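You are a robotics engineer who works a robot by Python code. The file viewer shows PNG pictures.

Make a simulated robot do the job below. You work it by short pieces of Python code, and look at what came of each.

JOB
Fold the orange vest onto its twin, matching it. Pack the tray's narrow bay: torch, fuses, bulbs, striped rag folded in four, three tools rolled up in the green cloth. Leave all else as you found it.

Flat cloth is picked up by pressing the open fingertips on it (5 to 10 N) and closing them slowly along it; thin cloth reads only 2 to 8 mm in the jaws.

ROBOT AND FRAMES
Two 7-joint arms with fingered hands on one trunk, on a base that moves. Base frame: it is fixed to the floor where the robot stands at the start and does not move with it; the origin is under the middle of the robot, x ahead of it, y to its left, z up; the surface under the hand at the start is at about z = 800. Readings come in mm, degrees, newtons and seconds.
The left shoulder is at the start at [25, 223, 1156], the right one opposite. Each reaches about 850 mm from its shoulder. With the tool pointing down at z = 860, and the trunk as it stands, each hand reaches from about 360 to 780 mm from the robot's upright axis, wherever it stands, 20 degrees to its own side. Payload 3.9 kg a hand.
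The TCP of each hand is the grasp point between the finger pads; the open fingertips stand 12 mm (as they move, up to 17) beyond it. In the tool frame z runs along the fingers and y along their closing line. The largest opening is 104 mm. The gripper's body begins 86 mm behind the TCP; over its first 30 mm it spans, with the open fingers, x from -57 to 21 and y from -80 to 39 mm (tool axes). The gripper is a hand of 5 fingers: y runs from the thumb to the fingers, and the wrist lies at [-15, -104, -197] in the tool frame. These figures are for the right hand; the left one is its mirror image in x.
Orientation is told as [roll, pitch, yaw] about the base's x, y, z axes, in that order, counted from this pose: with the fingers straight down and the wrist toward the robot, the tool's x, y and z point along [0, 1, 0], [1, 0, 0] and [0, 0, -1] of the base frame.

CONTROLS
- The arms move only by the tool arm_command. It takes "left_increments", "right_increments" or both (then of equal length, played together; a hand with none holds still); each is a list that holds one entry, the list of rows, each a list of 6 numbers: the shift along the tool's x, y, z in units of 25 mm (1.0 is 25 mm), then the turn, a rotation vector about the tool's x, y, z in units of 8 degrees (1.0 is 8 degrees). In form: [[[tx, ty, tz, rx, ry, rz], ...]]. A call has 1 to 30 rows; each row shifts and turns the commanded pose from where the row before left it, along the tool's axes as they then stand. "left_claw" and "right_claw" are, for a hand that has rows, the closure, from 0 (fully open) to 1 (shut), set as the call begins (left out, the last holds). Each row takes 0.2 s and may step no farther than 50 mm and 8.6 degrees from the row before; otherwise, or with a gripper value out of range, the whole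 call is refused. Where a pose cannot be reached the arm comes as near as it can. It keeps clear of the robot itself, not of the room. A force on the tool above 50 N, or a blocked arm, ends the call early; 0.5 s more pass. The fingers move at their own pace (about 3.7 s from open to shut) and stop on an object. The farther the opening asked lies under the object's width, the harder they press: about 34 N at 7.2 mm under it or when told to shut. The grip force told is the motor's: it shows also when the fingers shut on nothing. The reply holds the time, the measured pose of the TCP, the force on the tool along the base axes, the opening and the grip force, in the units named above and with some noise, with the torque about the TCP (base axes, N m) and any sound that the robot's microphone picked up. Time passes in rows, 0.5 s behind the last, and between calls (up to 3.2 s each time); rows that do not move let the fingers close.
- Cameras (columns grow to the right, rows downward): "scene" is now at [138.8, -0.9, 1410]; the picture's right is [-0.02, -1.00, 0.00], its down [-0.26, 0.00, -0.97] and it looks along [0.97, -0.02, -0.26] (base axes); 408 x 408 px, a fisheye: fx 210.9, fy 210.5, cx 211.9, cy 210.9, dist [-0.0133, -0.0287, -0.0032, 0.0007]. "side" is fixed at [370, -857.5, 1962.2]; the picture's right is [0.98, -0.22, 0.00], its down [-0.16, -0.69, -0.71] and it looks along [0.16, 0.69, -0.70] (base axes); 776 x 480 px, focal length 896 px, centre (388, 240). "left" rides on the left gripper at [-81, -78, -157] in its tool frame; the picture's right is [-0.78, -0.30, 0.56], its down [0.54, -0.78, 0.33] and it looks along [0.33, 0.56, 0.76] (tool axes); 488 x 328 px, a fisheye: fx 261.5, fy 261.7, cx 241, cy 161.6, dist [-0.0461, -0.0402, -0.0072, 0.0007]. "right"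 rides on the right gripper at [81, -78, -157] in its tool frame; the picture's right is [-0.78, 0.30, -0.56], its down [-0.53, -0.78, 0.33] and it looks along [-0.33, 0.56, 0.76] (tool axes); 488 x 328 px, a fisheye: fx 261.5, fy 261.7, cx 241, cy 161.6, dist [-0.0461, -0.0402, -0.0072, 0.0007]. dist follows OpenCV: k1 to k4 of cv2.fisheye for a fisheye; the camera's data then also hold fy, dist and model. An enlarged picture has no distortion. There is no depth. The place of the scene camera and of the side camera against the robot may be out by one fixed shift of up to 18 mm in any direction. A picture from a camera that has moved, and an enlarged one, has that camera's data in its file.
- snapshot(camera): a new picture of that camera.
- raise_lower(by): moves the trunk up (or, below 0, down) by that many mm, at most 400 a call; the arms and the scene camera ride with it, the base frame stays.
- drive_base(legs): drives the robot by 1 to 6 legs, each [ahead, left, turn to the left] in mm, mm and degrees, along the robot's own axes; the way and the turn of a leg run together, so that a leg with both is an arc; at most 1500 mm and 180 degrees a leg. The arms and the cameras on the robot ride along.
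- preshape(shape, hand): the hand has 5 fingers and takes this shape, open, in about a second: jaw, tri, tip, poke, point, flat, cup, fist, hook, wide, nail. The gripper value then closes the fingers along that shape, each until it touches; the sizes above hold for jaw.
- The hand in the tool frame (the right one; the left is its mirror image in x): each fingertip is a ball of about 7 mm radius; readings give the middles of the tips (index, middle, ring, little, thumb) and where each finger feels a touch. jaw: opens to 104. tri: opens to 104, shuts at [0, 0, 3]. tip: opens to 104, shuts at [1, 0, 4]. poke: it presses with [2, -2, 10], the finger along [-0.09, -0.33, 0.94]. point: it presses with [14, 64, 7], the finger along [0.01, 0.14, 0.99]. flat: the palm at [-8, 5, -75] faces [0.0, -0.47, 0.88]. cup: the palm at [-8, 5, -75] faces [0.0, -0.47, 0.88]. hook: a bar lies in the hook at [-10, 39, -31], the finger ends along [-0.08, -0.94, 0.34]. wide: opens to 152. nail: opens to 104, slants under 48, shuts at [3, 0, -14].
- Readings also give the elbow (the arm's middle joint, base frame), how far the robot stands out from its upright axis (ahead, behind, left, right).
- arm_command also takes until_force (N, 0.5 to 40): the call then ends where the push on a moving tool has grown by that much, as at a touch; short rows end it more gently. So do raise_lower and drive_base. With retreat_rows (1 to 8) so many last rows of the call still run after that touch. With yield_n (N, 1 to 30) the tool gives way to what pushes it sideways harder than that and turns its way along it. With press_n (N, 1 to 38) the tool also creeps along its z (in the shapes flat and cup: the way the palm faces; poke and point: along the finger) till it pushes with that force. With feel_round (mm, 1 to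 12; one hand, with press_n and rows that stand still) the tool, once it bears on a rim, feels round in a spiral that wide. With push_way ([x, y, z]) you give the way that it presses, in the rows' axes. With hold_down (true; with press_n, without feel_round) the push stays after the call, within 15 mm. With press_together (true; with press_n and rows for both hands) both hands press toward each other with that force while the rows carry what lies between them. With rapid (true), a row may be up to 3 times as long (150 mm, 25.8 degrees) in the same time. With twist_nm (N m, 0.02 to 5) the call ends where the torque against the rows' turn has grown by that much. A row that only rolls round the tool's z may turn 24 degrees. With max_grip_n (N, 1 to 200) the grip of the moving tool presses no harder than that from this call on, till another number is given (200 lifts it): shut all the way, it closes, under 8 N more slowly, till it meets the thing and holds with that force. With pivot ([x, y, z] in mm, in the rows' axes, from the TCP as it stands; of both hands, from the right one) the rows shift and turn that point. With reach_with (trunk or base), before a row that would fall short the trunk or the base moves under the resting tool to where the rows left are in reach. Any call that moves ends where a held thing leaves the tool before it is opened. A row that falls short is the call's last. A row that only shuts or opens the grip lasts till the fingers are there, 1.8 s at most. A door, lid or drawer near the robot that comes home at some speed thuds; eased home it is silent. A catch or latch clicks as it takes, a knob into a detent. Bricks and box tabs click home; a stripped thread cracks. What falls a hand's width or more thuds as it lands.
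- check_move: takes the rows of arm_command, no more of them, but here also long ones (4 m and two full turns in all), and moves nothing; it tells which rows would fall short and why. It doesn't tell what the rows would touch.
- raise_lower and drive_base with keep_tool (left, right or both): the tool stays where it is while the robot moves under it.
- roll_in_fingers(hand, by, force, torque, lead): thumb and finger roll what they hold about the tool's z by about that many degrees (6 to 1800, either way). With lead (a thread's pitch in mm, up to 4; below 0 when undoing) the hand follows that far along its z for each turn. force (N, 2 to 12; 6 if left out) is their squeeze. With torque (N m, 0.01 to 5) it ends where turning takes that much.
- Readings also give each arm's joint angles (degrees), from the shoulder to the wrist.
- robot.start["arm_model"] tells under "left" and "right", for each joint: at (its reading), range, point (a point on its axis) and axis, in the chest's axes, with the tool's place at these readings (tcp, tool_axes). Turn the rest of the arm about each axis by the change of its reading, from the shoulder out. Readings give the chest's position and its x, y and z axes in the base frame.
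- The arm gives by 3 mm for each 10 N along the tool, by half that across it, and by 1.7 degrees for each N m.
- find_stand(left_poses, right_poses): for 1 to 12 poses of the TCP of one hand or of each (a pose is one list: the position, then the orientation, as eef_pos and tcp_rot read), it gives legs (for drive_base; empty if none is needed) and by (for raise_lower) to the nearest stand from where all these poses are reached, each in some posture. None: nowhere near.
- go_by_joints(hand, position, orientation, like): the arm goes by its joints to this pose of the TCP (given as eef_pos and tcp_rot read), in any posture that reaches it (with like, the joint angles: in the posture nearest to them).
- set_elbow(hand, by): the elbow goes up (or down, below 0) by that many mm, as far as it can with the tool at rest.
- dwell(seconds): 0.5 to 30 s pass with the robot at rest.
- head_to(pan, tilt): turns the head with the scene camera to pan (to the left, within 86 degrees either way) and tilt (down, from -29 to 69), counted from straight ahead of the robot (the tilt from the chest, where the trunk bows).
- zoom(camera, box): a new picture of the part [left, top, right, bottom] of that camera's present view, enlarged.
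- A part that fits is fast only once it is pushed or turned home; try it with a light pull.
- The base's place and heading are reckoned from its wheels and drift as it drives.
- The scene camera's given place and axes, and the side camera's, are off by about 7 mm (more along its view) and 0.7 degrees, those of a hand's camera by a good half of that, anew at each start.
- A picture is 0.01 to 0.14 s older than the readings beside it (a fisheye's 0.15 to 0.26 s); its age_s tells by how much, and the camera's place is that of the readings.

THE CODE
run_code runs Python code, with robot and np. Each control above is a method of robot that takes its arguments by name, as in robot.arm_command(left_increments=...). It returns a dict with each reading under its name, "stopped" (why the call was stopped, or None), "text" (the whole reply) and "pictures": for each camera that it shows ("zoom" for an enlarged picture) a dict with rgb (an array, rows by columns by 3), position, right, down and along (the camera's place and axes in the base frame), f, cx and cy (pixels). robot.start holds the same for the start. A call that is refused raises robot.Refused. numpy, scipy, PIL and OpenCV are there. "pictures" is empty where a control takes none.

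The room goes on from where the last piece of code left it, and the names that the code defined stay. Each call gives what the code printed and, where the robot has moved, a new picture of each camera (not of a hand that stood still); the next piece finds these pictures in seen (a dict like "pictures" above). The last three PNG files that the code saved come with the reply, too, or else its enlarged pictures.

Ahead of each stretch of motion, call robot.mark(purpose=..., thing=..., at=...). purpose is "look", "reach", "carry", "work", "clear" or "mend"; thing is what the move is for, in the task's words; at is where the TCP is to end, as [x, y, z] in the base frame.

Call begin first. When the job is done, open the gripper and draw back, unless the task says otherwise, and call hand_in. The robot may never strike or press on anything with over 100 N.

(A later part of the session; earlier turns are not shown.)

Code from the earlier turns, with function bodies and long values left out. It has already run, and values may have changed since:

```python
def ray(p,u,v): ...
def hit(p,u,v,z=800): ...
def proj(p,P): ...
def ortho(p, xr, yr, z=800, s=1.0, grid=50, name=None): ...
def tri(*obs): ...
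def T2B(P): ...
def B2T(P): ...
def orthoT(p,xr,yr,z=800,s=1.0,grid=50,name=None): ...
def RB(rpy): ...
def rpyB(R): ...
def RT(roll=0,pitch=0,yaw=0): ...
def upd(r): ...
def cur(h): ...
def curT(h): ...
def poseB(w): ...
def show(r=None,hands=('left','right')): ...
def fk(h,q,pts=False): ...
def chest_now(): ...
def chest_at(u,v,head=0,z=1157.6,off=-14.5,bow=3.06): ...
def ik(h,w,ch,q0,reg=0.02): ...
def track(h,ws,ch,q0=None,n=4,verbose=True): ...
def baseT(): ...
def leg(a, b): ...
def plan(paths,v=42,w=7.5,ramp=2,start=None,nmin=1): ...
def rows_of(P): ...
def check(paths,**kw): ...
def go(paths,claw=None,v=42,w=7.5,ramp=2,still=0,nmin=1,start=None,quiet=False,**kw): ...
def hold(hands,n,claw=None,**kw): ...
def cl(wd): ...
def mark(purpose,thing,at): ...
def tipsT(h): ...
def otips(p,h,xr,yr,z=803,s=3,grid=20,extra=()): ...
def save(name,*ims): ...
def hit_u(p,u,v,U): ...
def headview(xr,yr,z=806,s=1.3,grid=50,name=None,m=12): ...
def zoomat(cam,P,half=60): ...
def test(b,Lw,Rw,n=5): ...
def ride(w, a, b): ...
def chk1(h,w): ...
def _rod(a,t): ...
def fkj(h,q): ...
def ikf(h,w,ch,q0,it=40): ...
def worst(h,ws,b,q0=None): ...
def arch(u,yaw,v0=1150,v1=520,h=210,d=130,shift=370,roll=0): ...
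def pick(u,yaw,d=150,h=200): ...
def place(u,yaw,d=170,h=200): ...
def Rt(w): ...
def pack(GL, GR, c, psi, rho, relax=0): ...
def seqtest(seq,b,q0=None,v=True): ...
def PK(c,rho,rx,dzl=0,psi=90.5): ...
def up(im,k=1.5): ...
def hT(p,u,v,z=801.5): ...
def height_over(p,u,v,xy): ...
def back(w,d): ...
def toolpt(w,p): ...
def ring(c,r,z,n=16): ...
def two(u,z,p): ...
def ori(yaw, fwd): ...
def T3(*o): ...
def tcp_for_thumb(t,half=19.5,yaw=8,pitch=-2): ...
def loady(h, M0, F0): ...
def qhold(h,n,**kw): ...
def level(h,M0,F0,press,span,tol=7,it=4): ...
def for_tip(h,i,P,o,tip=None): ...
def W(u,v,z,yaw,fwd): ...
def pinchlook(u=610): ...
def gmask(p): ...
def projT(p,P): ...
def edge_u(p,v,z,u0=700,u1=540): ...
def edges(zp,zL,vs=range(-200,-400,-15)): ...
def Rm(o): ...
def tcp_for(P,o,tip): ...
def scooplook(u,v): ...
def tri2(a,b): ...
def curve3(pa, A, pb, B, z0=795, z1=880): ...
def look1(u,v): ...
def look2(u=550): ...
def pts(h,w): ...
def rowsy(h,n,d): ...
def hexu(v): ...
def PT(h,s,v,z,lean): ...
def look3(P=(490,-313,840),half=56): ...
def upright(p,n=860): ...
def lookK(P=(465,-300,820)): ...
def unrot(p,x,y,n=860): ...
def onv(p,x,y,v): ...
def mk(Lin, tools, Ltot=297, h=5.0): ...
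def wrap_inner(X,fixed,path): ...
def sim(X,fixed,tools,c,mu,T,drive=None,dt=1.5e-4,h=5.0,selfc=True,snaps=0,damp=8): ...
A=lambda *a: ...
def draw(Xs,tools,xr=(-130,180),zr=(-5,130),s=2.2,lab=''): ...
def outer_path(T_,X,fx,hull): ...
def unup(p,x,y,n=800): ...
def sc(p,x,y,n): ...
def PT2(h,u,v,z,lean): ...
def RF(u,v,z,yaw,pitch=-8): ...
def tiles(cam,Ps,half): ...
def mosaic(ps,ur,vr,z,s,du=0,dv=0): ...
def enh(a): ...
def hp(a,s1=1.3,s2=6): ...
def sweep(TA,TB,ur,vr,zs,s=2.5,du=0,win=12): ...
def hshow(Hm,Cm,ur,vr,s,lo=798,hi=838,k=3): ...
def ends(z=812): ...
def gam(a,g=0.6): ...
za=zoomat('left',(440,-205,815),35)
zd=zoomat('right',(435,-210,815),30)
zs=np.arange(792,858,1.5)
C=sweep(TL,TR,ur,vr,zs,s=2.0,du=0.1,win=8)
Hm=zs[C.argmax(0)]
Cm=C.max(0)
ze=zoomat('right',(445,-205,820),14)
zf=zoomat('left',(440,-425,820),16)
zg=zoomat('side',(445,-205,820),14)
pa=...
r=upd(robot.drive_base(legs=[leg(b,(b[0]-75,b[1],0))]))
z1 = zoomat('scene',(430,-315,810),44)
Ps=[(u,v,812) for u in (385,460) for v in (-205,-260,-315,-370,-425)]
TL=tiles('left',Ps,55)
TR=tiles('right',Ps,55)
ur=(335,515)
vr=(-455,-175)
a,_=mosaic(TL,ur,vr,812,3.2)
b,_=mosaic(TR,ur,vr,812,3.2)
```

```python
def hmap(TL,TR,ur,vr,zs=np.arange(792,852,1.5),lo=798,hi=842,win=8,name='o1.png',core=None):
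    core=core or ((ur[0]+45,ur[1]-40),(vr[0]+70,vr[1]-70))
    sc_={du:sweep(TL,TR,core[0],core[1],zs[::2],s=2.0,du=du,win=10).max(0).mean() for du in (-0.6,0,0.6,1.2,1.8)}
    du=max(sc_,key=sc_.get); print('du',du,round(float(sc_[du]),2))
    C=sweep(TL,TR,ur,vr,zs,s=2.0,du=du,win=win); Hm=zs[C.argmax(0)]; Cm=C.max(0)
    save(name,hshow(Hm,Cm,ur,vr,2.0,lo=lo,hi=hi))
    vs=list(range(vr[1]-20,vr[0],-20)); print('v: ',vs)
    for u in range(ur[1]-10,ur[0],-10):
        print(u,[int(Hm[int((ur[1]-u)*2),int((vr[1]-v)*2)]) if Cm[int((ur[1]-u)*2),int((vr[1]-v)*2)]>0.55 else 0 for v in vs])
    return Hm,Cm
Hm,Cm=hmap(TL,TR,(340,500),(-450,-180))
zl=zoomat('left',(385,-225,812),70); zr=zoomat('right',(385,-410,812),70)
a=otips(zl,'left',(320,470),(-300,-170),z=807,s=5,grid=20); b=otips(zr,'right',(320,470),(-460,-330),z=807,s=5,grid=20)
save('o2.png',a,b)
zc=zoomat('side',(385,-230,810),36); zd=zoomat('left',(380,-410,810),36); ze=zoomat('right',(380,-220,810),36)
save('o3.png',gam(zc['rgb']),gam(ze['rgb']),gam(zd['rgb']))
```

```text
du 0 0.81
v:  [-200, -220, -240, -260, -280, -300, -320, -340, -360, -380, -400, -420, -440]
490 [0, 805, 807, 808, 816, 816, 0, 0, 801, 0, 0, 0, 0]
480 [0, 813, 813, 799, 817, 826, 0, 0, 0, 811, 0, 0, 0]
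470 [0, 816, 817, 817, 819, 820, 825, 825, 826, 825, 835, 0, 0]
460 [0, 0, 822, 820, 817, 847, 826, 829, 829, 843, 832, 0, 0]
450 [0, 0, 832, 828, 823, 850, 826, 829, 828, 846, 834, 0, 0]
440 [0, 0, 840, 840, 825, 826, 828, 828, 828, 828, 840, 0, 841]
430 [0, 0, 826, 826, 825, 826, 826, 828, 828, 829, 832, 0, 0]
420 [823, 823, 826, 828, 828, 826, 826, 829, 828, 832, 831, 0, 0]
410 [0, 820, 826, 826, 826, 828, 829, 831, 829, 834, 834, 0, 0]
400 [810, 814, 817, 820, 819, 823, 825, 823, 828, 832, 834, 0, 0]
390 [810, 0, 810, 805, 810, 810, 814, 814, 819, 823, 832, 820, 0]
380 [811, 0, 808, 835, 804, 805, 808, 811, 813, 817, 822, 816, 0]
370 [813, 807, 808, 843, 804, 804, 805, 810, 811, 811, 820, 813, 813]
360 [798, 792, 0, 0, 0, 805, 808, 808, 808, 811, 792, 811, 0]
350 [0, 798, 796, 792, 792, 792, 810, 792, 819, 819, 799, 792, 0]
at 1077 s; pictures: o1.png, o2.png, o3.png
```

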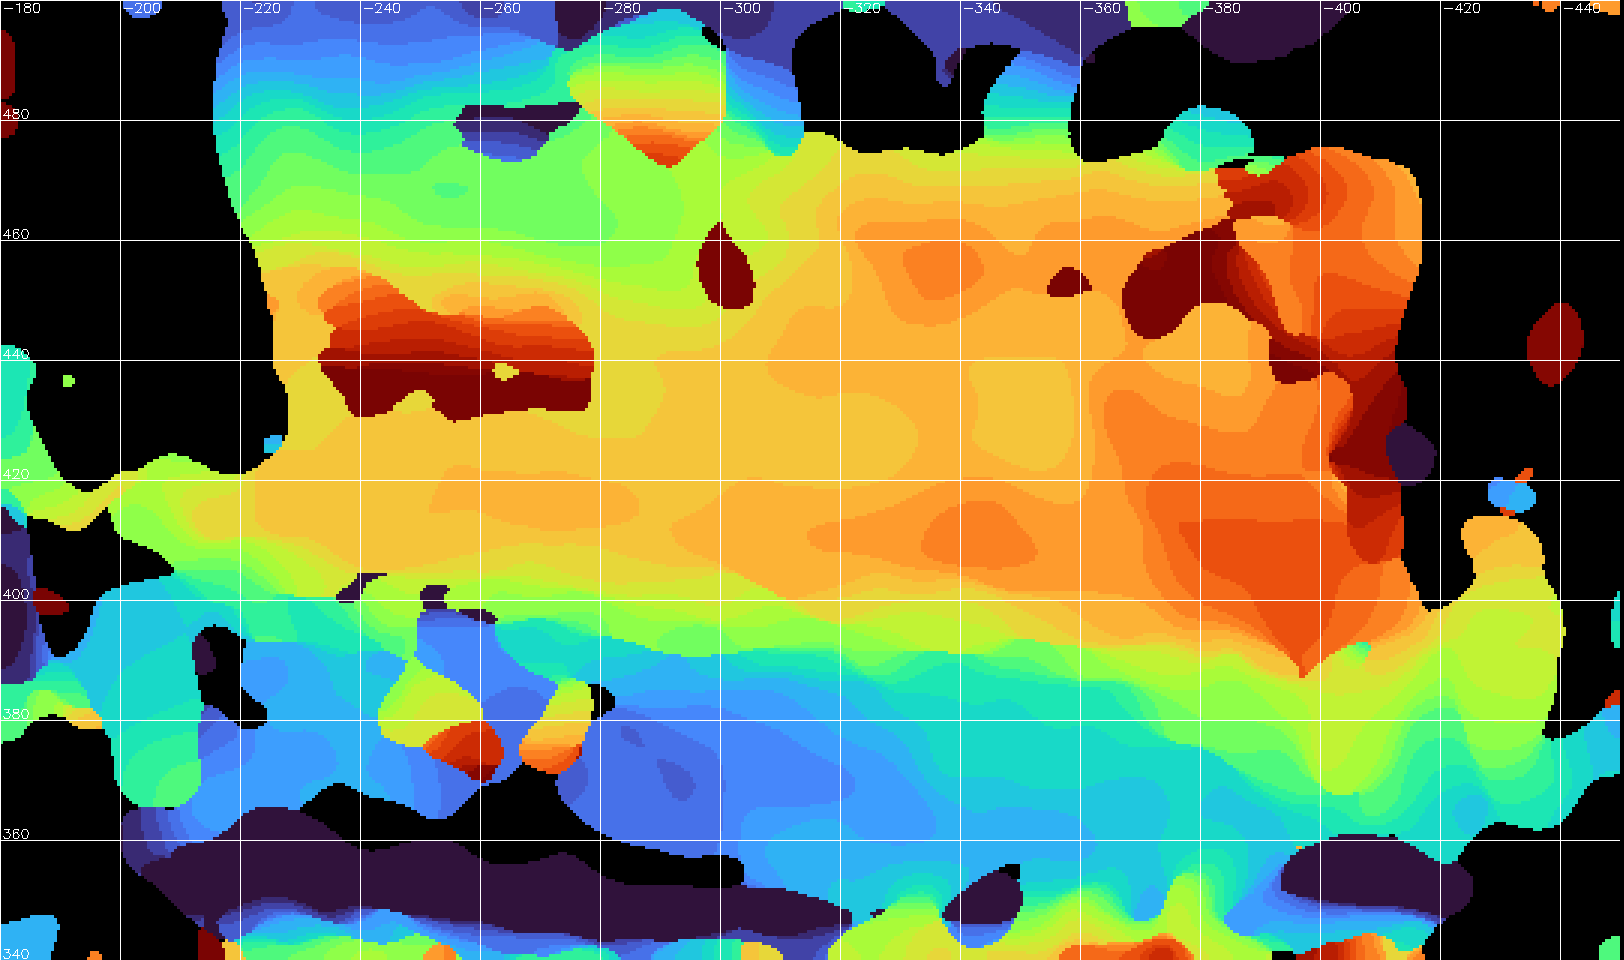

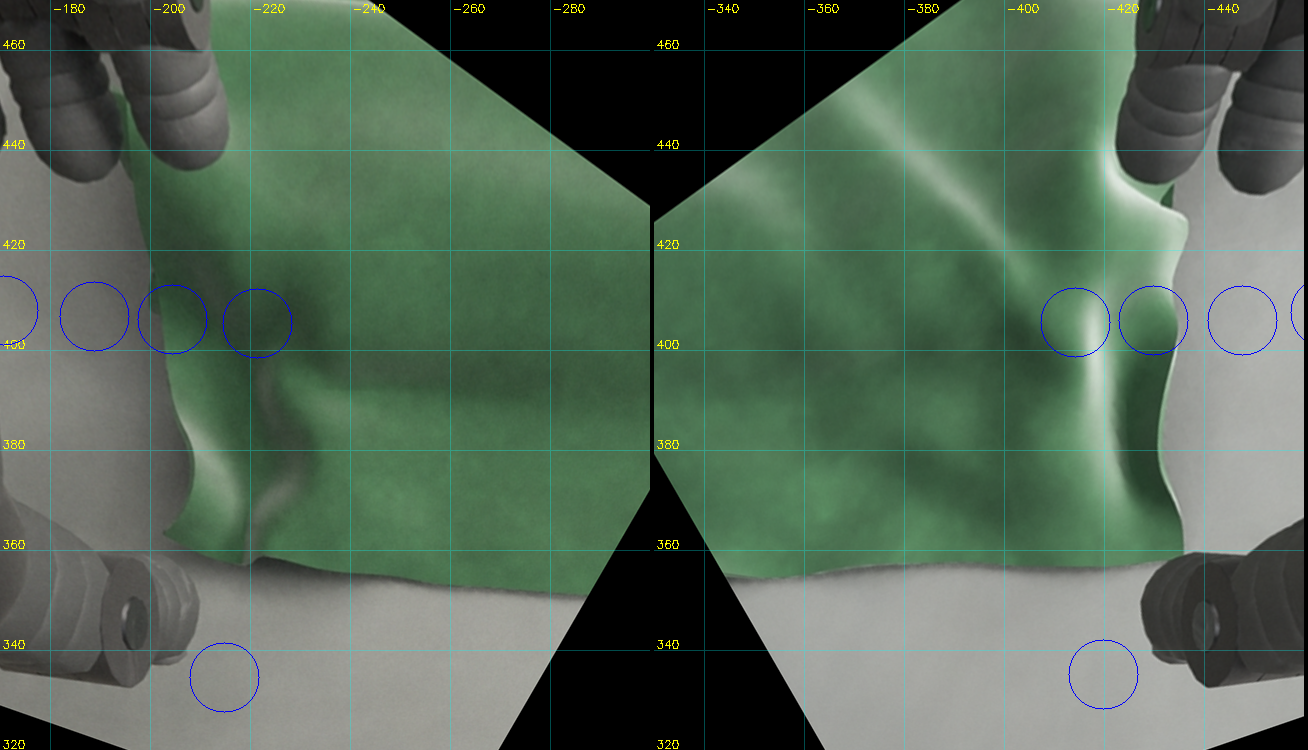

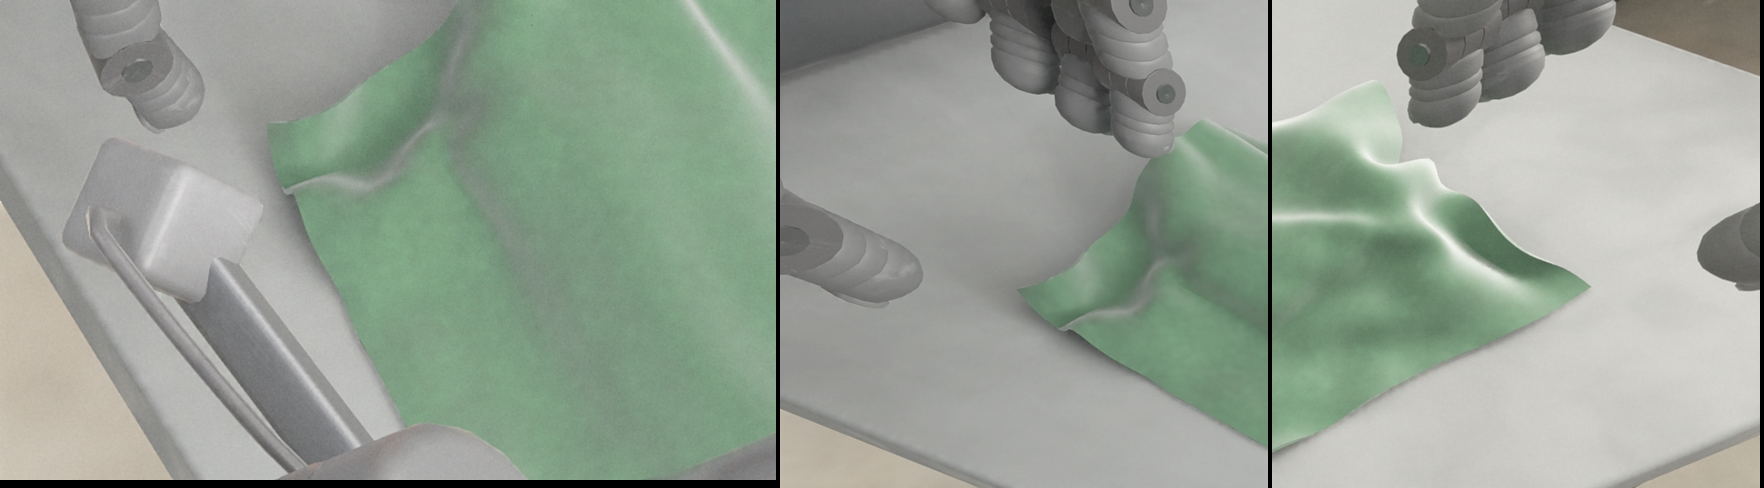

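```python
pa={'left':[[368,-216,840,-4,-5,0],[369,-216,816,-3,-5,0]],'right':[[368,-417,840,4,-5,0],[369,-417,816,3,-5,0]]}
c=check(pa,v=15); print(c['text'][:40])
mark('reach','green cloth',[369,-216,811])
r=go(pa,claw={'left':cl(30),'right':cl(30)},v=11)
r=hold(['left','right'],5,press_n=8)
def corners(z=807,uc=375):
    zl=zoomat('left',(uc,-220,812),70); zr=zoomat('right',(uc,-412,812),70)
    z1 = zoomat('scene',(420,-315,810),46)
    save('o1.png', up(z1['rgb'],2.2))
    save('o2.png', up(gam(zl['rgb'],.75),1.8), up(gam(zr['rgb'],.75),1.8))
    zd=zoomat('left',(uc,-412,812),30); ze=zoomat('right',(uc,-220,812),30)
    save('o3.png',up(gam(ze['rgb'],.75),1.5),up(gam(zd['rgb'],.75),1.5))
    print(np.round(tipsT('left')).tolist()); print(np.round(tipsT('right')).tolist())
corners()
```

```text
6 rows; every row is in reach
left fingertips at the last pose, as now bent (base frame): [[454.0, -83.0, 816.0], [448.0, -66.0, 815.0], [444.0, -51.0, 818.0], [439.0, -36.0, 829.0], [385.0, -99.0, 810.0]]
right fingertips at the last pose, as now bent (base frame): [[513.0, -261.0, 815.0], [519.0, -278.0, 815.0], [525.0, -294.0, 818.0], [531.0, -308.0, 829.0], [448.0, -290.0, 810.0]]
every row is in reach
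left fingertips at
L [ 368.8 -216.4  815.8   -3.2   -5.    -0.1] F [ 0.6 -0.2  0.3] w 29.7 g 0.0 q [19, 27, -44, 128, 1, -90, 52]
R [ 368.3 -417.1  816.1    3.    -5.1    0.2] F [ 0.1 -0.3  0.5] w 29.7 g 0.1 q [36, 38, -63, 128, 9, -88, 70]
t 1078.8 base [ -28.3 -313.3] -0.1 chest [ -41.9 -315.3 1162.6] trunk [-277.0, 114.0]
L [ 368.7 -216.7  813.7   -3.4   -5.1   -0.2] F [-0.1  0.6  9.9] w 30.8 g 0.0 q [19, 27, -44, 128, 1, -89, 52]
R [ 368.7 -416.6  814.5    3.1   -5.1    0.2] F [-0.8 -1.6  8.4] w 29.4 g 0.1 q [36, 37, -63, 128, 9, -88, 70]
t 1080.3 base [ -28.4 -313.3] -0.1 chest [ -43.6 -315.5 1162.6] trunk [-277.0, 114.0]
[[391.0, -223.0, 812.0], [391.0, -206.0, 811.0], [390.0, -190.0, 814.0], [393.0, -174.0, 826.0], [346.0, -217.0, 809.0]]
[[392.0, -410.0, 813.0], [391.0, -427.0, 812.0], [391.0, -444.0, 815.0], [393.0, -460.0, 826.0], [346.0, -417.0, 810.0]]
at 1080 s; pictures: scene, right, left, side, o1.png, o2.png, o3.png
```

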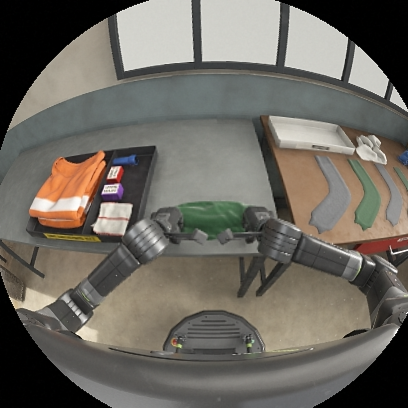

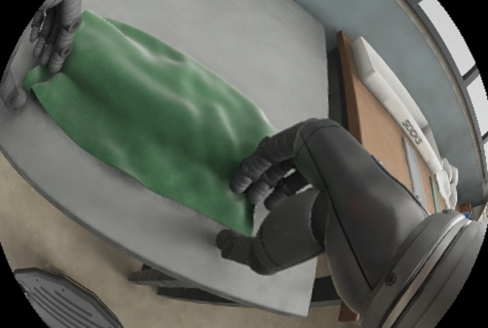

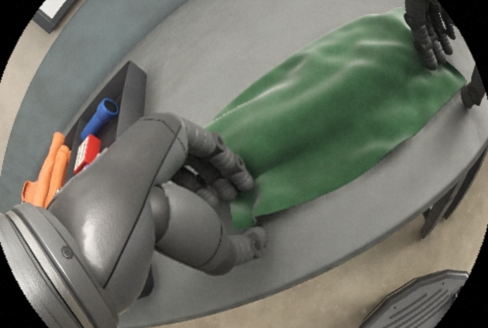

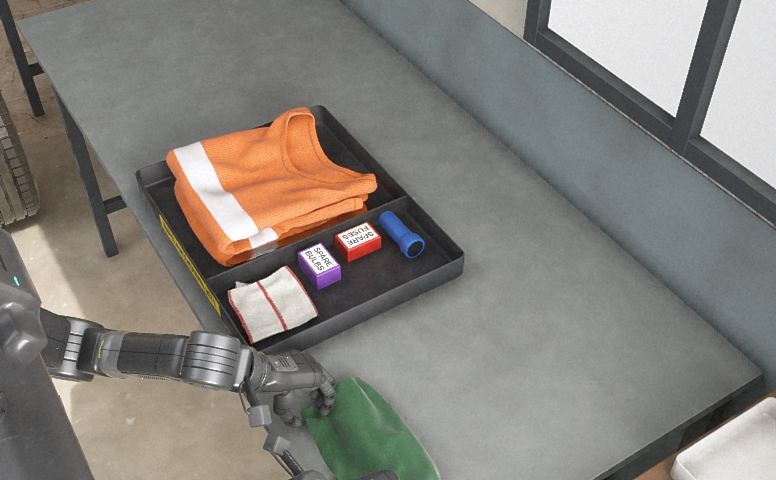

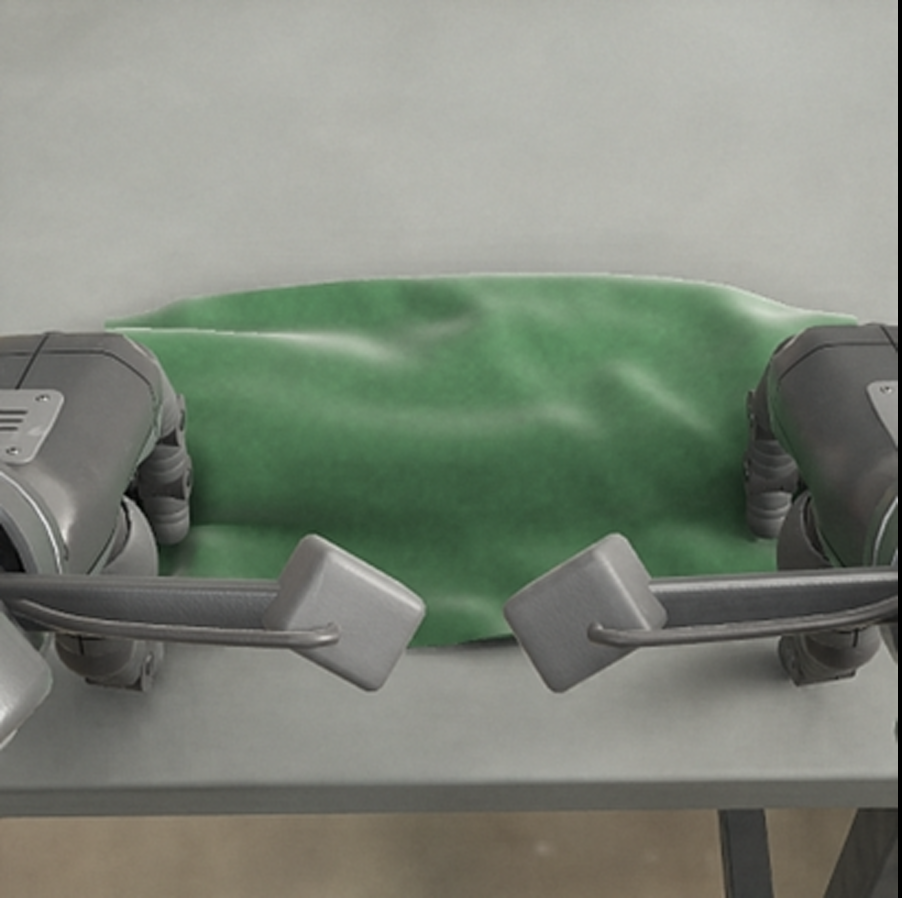

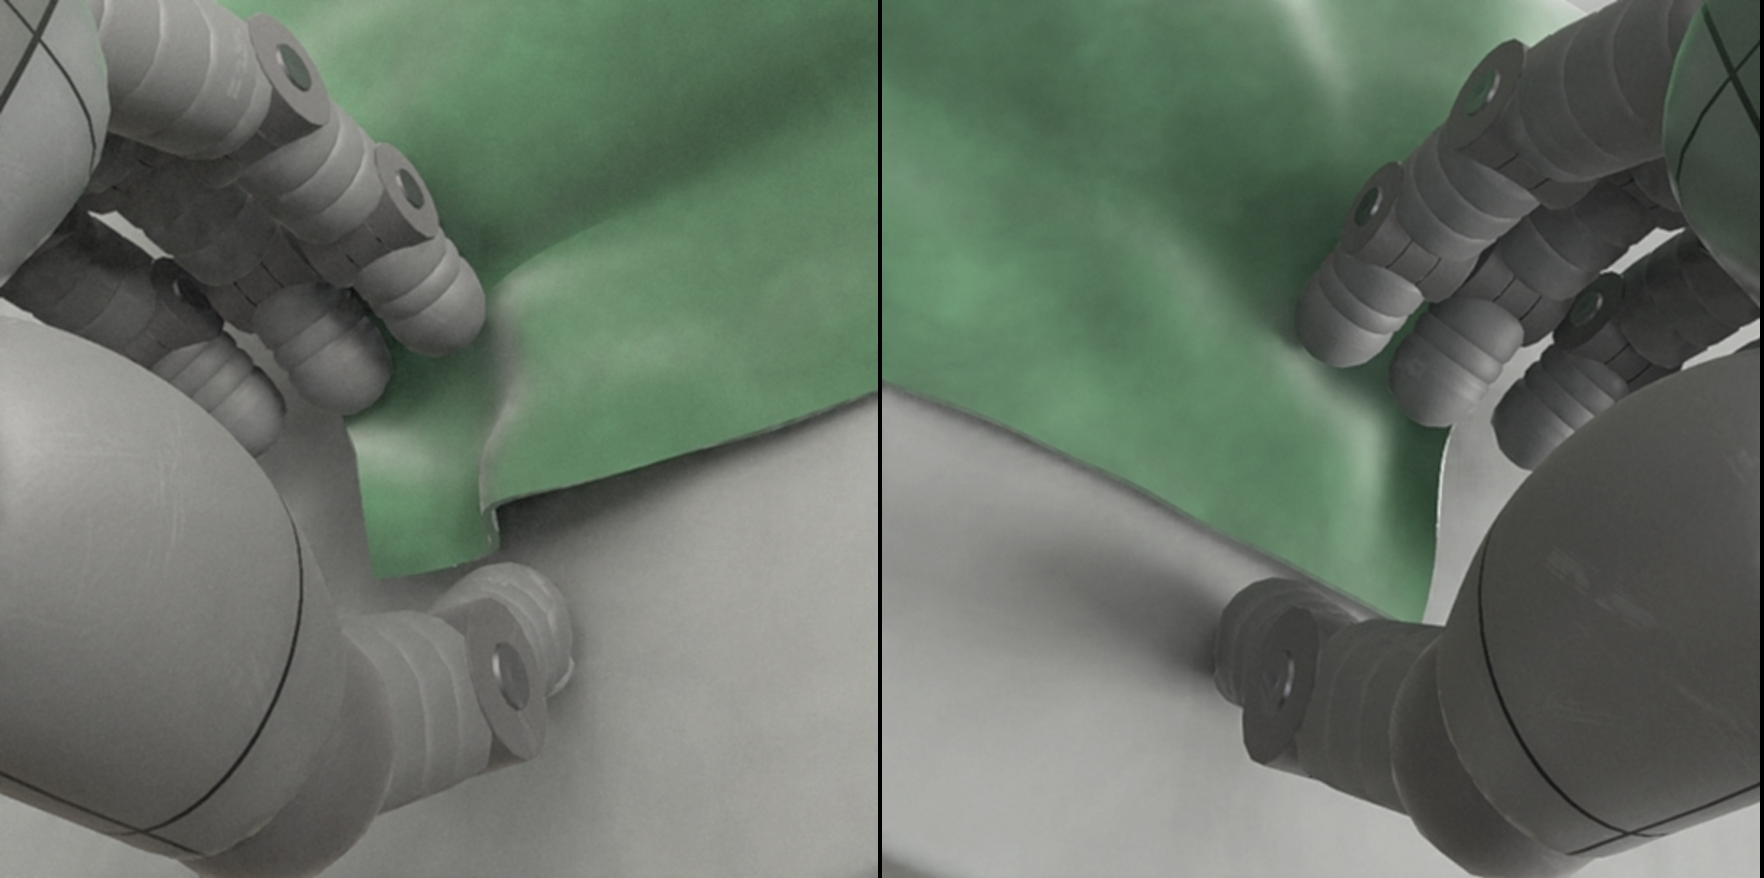

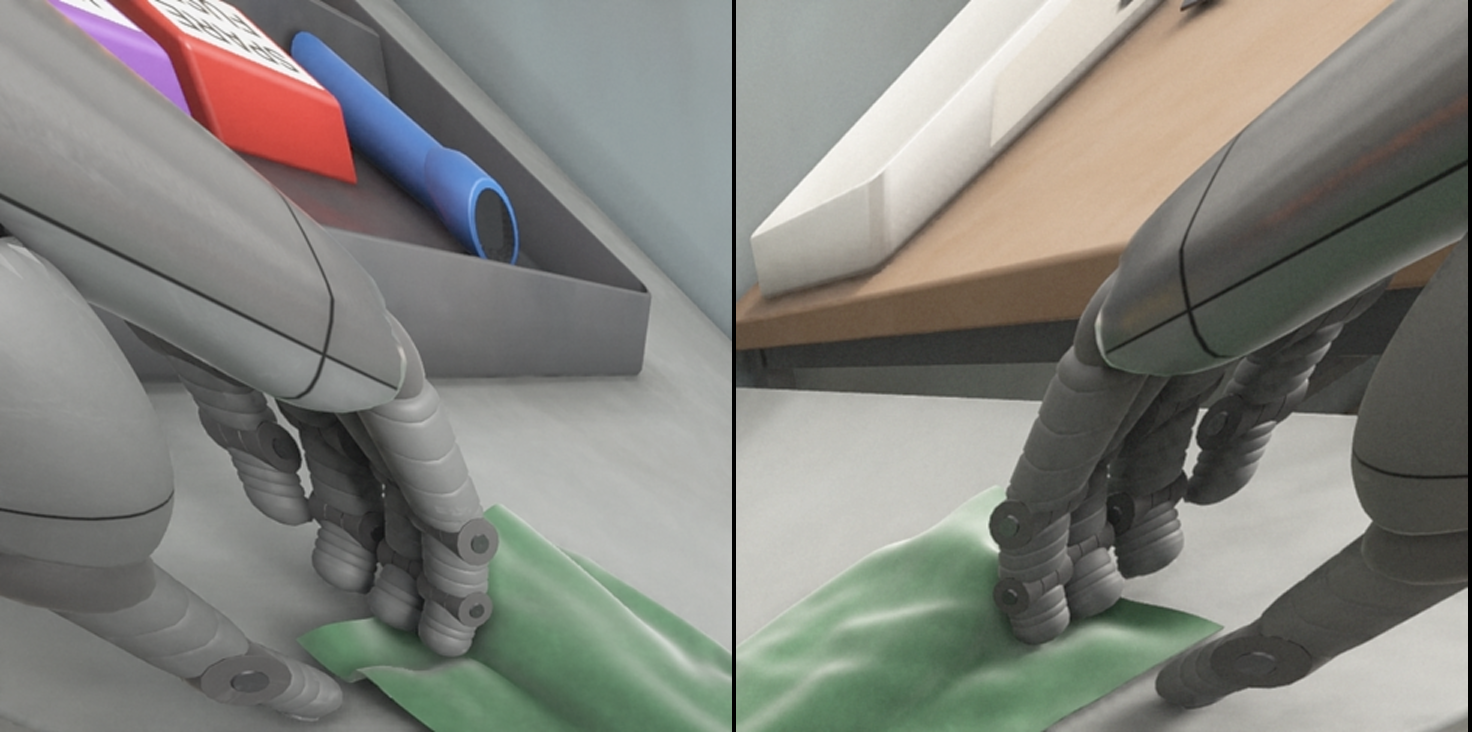

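```python
mark('work','green cloth',[369,-216,813])
r=hold(['left','right'],9,claw={'left':1.0,'right':1.0},press_n=5)
print(r['text'][-600:])
corners()
```

```text
L [ 369.4 -216.9  812.8   -3.3   -5.3   -0.2] F [ 0.6 -1.6  4.8] w 0.0 g 34.2 q [19, 27, -44, 128, 1, -89, 52]
R [ 368.9 -416.   812.9    3.1   -5.3    0.2] F [0.5 0.3 4.8] w 0.0 g 34.4 q [36, 37, -63, 128, 8, -88, 70]
t 1084.0 base [ -28.4 -313.3] -0.1 chest [ -42.7 -315.2 1162.6] trunk [-277.0, 114.0]
.2], [-12.0, -1.0, 3.7], [-27.9, 0.4, -0.1], [-43.0, 1.2, -12.4], [-1.6, 3.9, 2.2]]
right_joint angles: [35.5, 37.3, -63.2, 128.0, 8.0, -87.7, 70.4]
right_elbow: [373.0, -637.0, 938.0]
left joints allow a turn about the tool's z of: [260.0, -60.0]
right joints allow a turn about the tool's z of: [60.0, -260.0]
trunk travel left (down, up): [-277.0, 114.0]
robot x, y, heading: [72.5, -306.1, 18.4]
stands out: [440.0, 380.0, 430.0, 480.0]
chest position: [59.5, -312.5, 1162.6]
chest axes: [[0.9477, 0.3155, -0.0477], [-0.3159, 0.9488, 0.0002], [0.0454, 0.0149, 0.9989]]
head pan, tilt: [0.1, 52.0]
[[376.0, -224.0, 809.0], [369.0, -206.0, 808.0], [370.0, -189.0, 811.0], [370.0, -173.0, 823.0], [366.0, -218.0, 808.0]]
[[370.0, -409.0, 809.0], [368.0, -428.0, 808.0], [369.0, -444.0, 812.0], [369.0, -460.0, 823.0], [373.0, -418.0, 811.0]]
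at 1084 s; pictures: scene, right, left, side, o1.png, o2.png, o3.png
```

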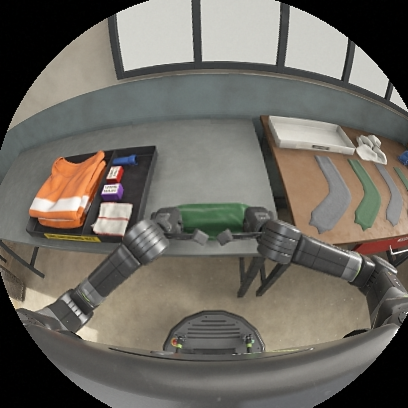

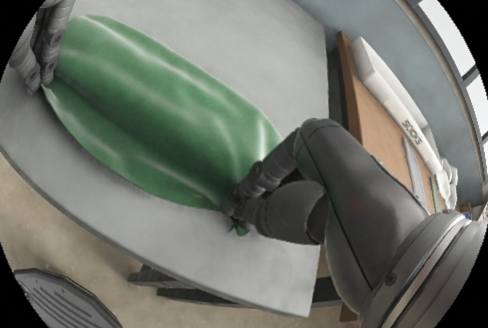

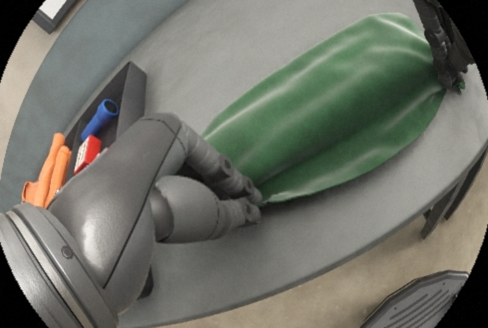

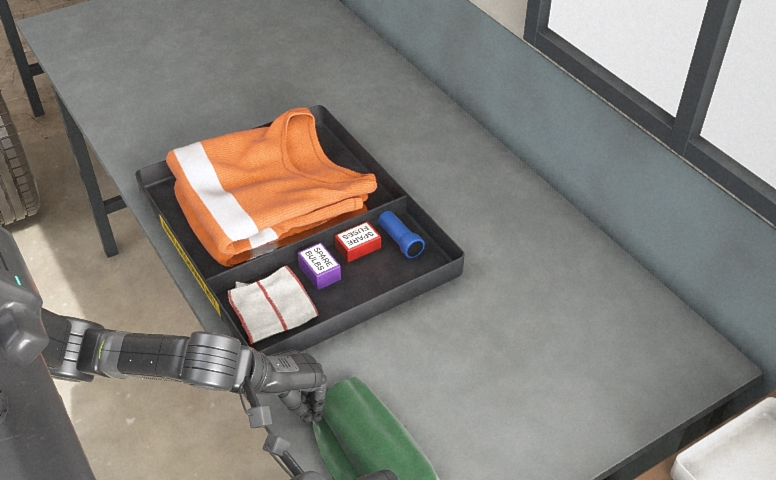

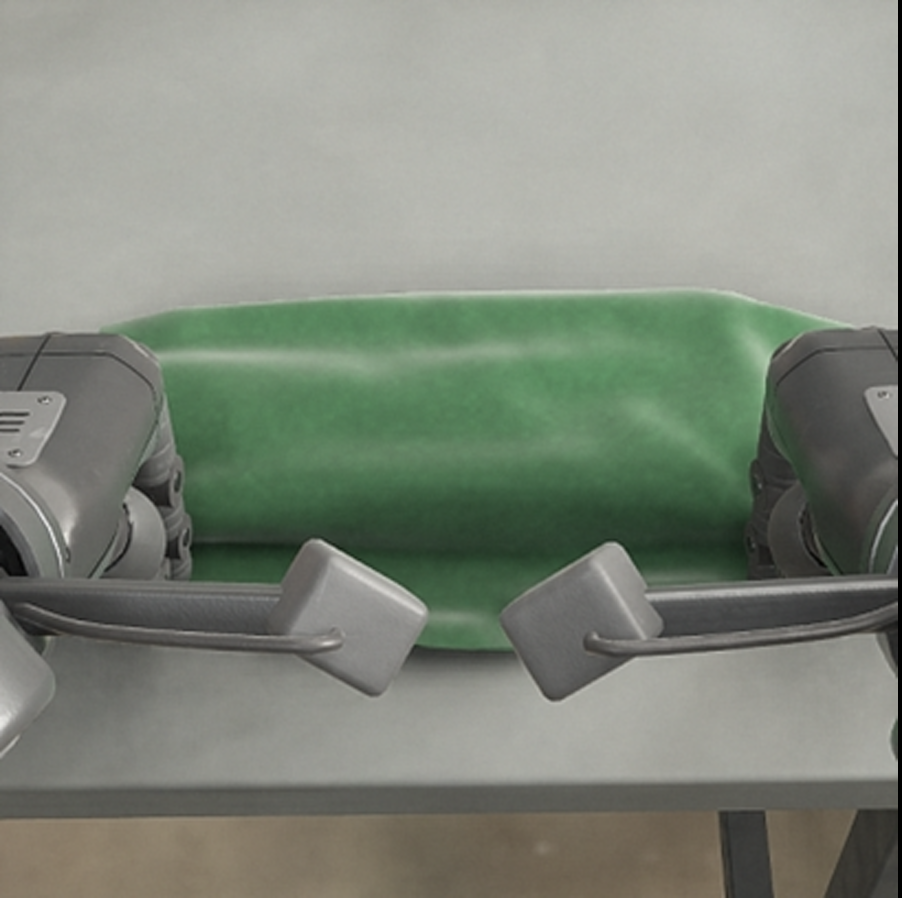

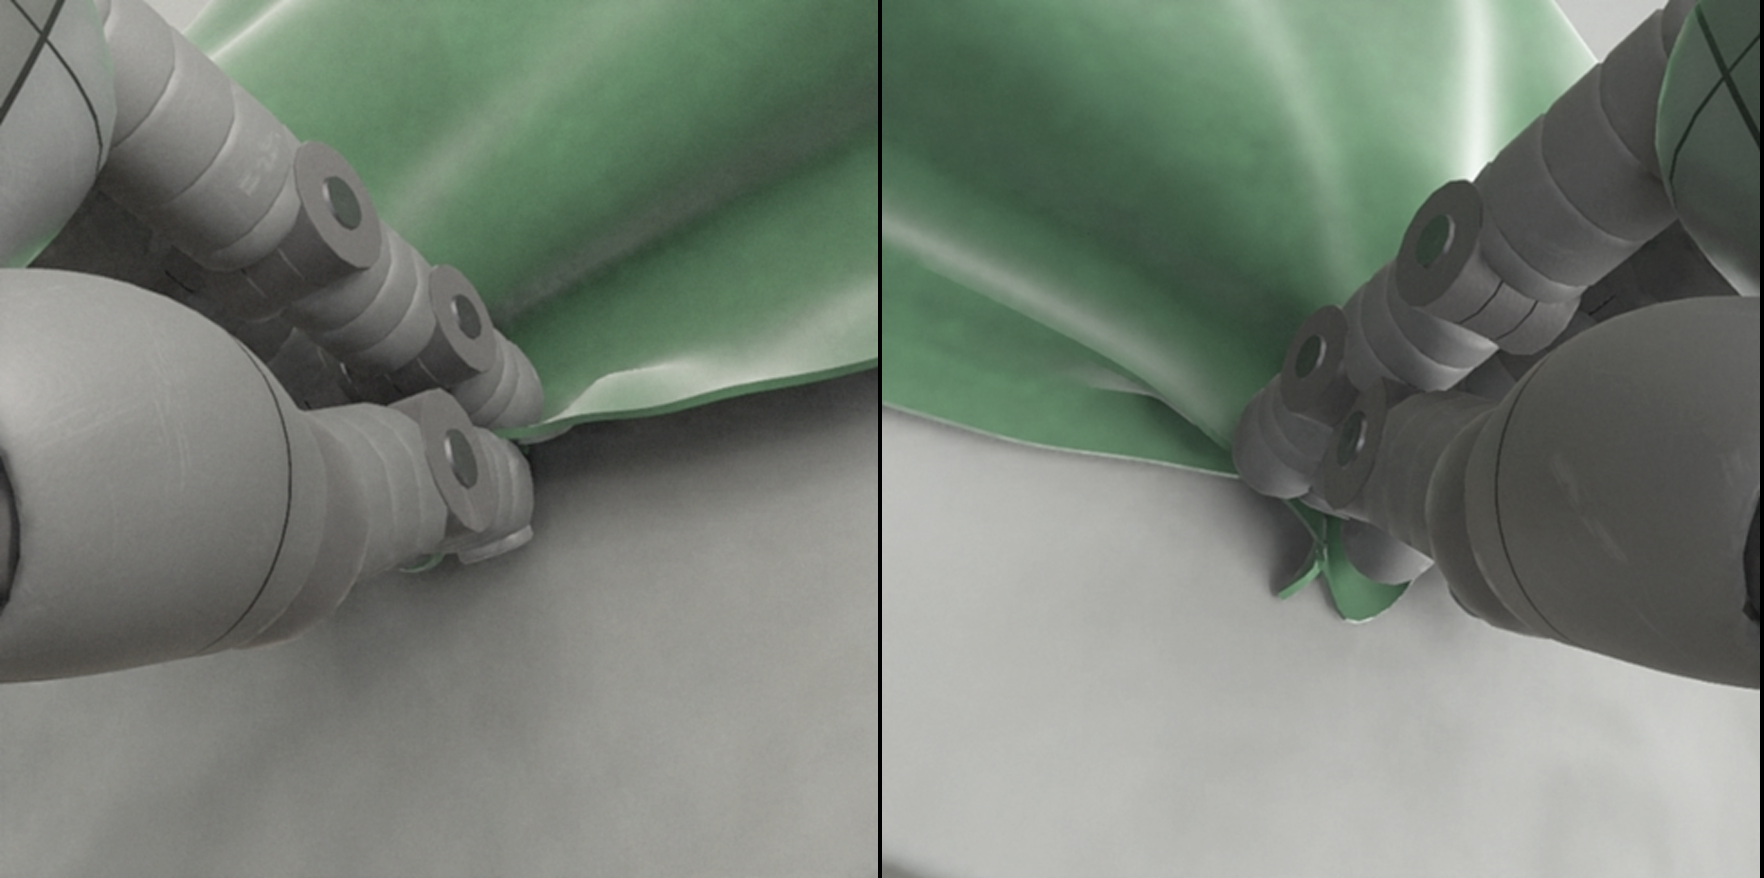

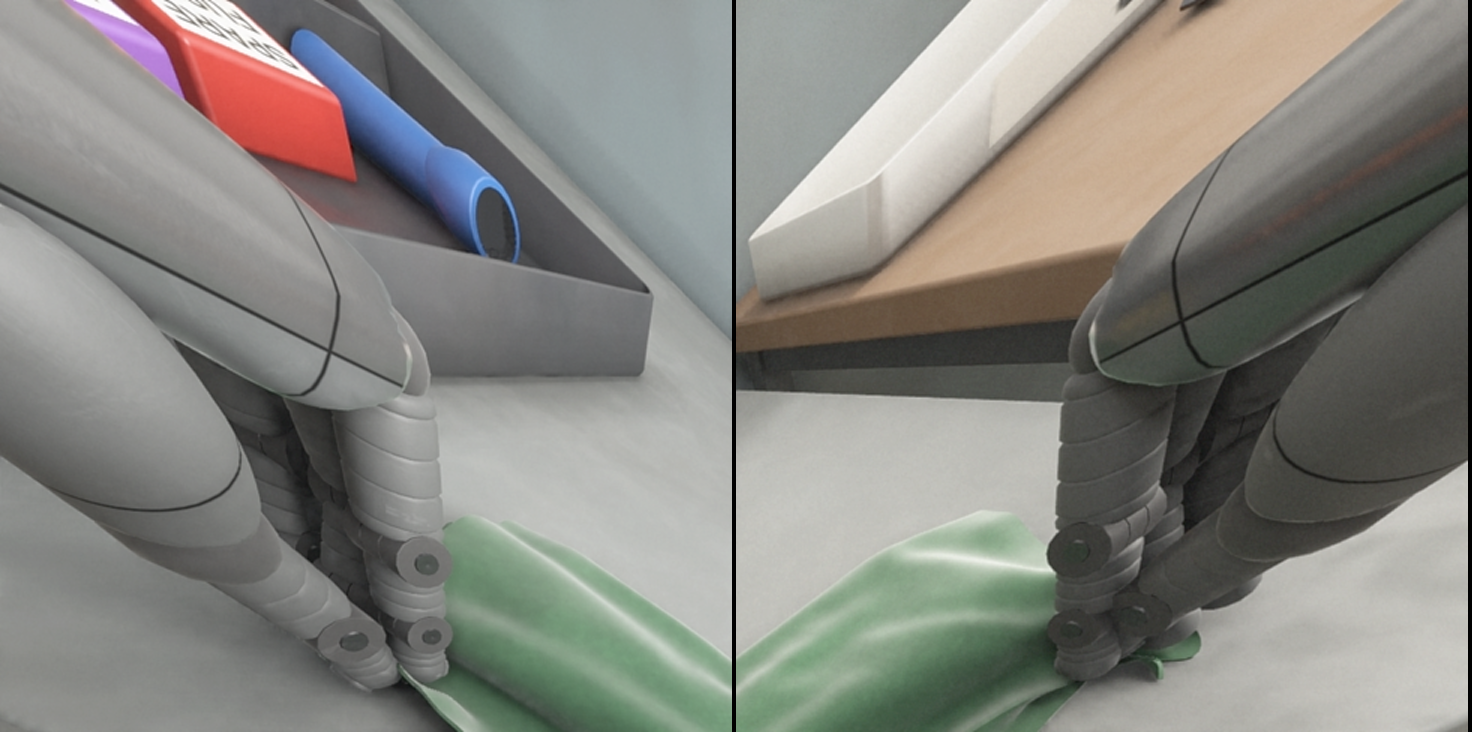

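```python
pa={'left':[[360,-215,846,-4,-2,0]],'right':[[360,-418,846,4,-2,0]]}
c=check(pa,v=8); print(c['text'][:40])
mark('work','green cloth',[360,-215,846])
r=go(pa,v=7)
corners(uc=370)
```

```text
7 rows; every row is in reach
left fingertips at the last pose, as now bent (base frame): [[419.0, -94.0, 839.0], [405.0, -79.0, 838.0], [401.0, -63.0, 841.0], [397.0, -47.0, 853.0], [406.0, -92.0, 839.0]]
right fingertips at the last pose, as now bent (base frame): [[474.0, -275.0, 840.0], [477.0, -294.0, 839.0], [483.0, -309.0, 841.0], [490.0, -324.0, 852.0], [480.0, -283.0, 842.0]]
every row is in reach
left fingertips at
L [ 360.1 -214.   842.9   -3.6   -1.9    0.1] F [ 0.3 -0.2  0.2] w 0.0 g 34.3 q [22, 25, -41, 132, 7, -98, 50]
R [ 360.2 -418.2  843.5    3.7   -1.8   -0.1] F [0.2 0.  0.1] w 0.0 g 3.1 q [38, 37, -59, 132, 16, -94, 69]
t 1086.1 base [ -28.4 -313.3] -0.1 chest [ -41.8 -315.2 1162.6] trunk [-277.0, 114.0]
[[367.0, -222.0, 838.0], [357.0, -203.0, 839.0], [360.0, -186.0, 841.0], [361.0, -170.0, 853.0], [358.0, -215.0, 839.0]]
[[365.0, -410.0, 839.0], [359.0, -429.0, 841.0], [364.0, -447.0, 842.0], [366.0, -460.0, 853.0], [361.0, -419.0, 843.0]]
at 1086 s; pictures: scene, right, left, side, o1.png, o2.png, o3.png
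```

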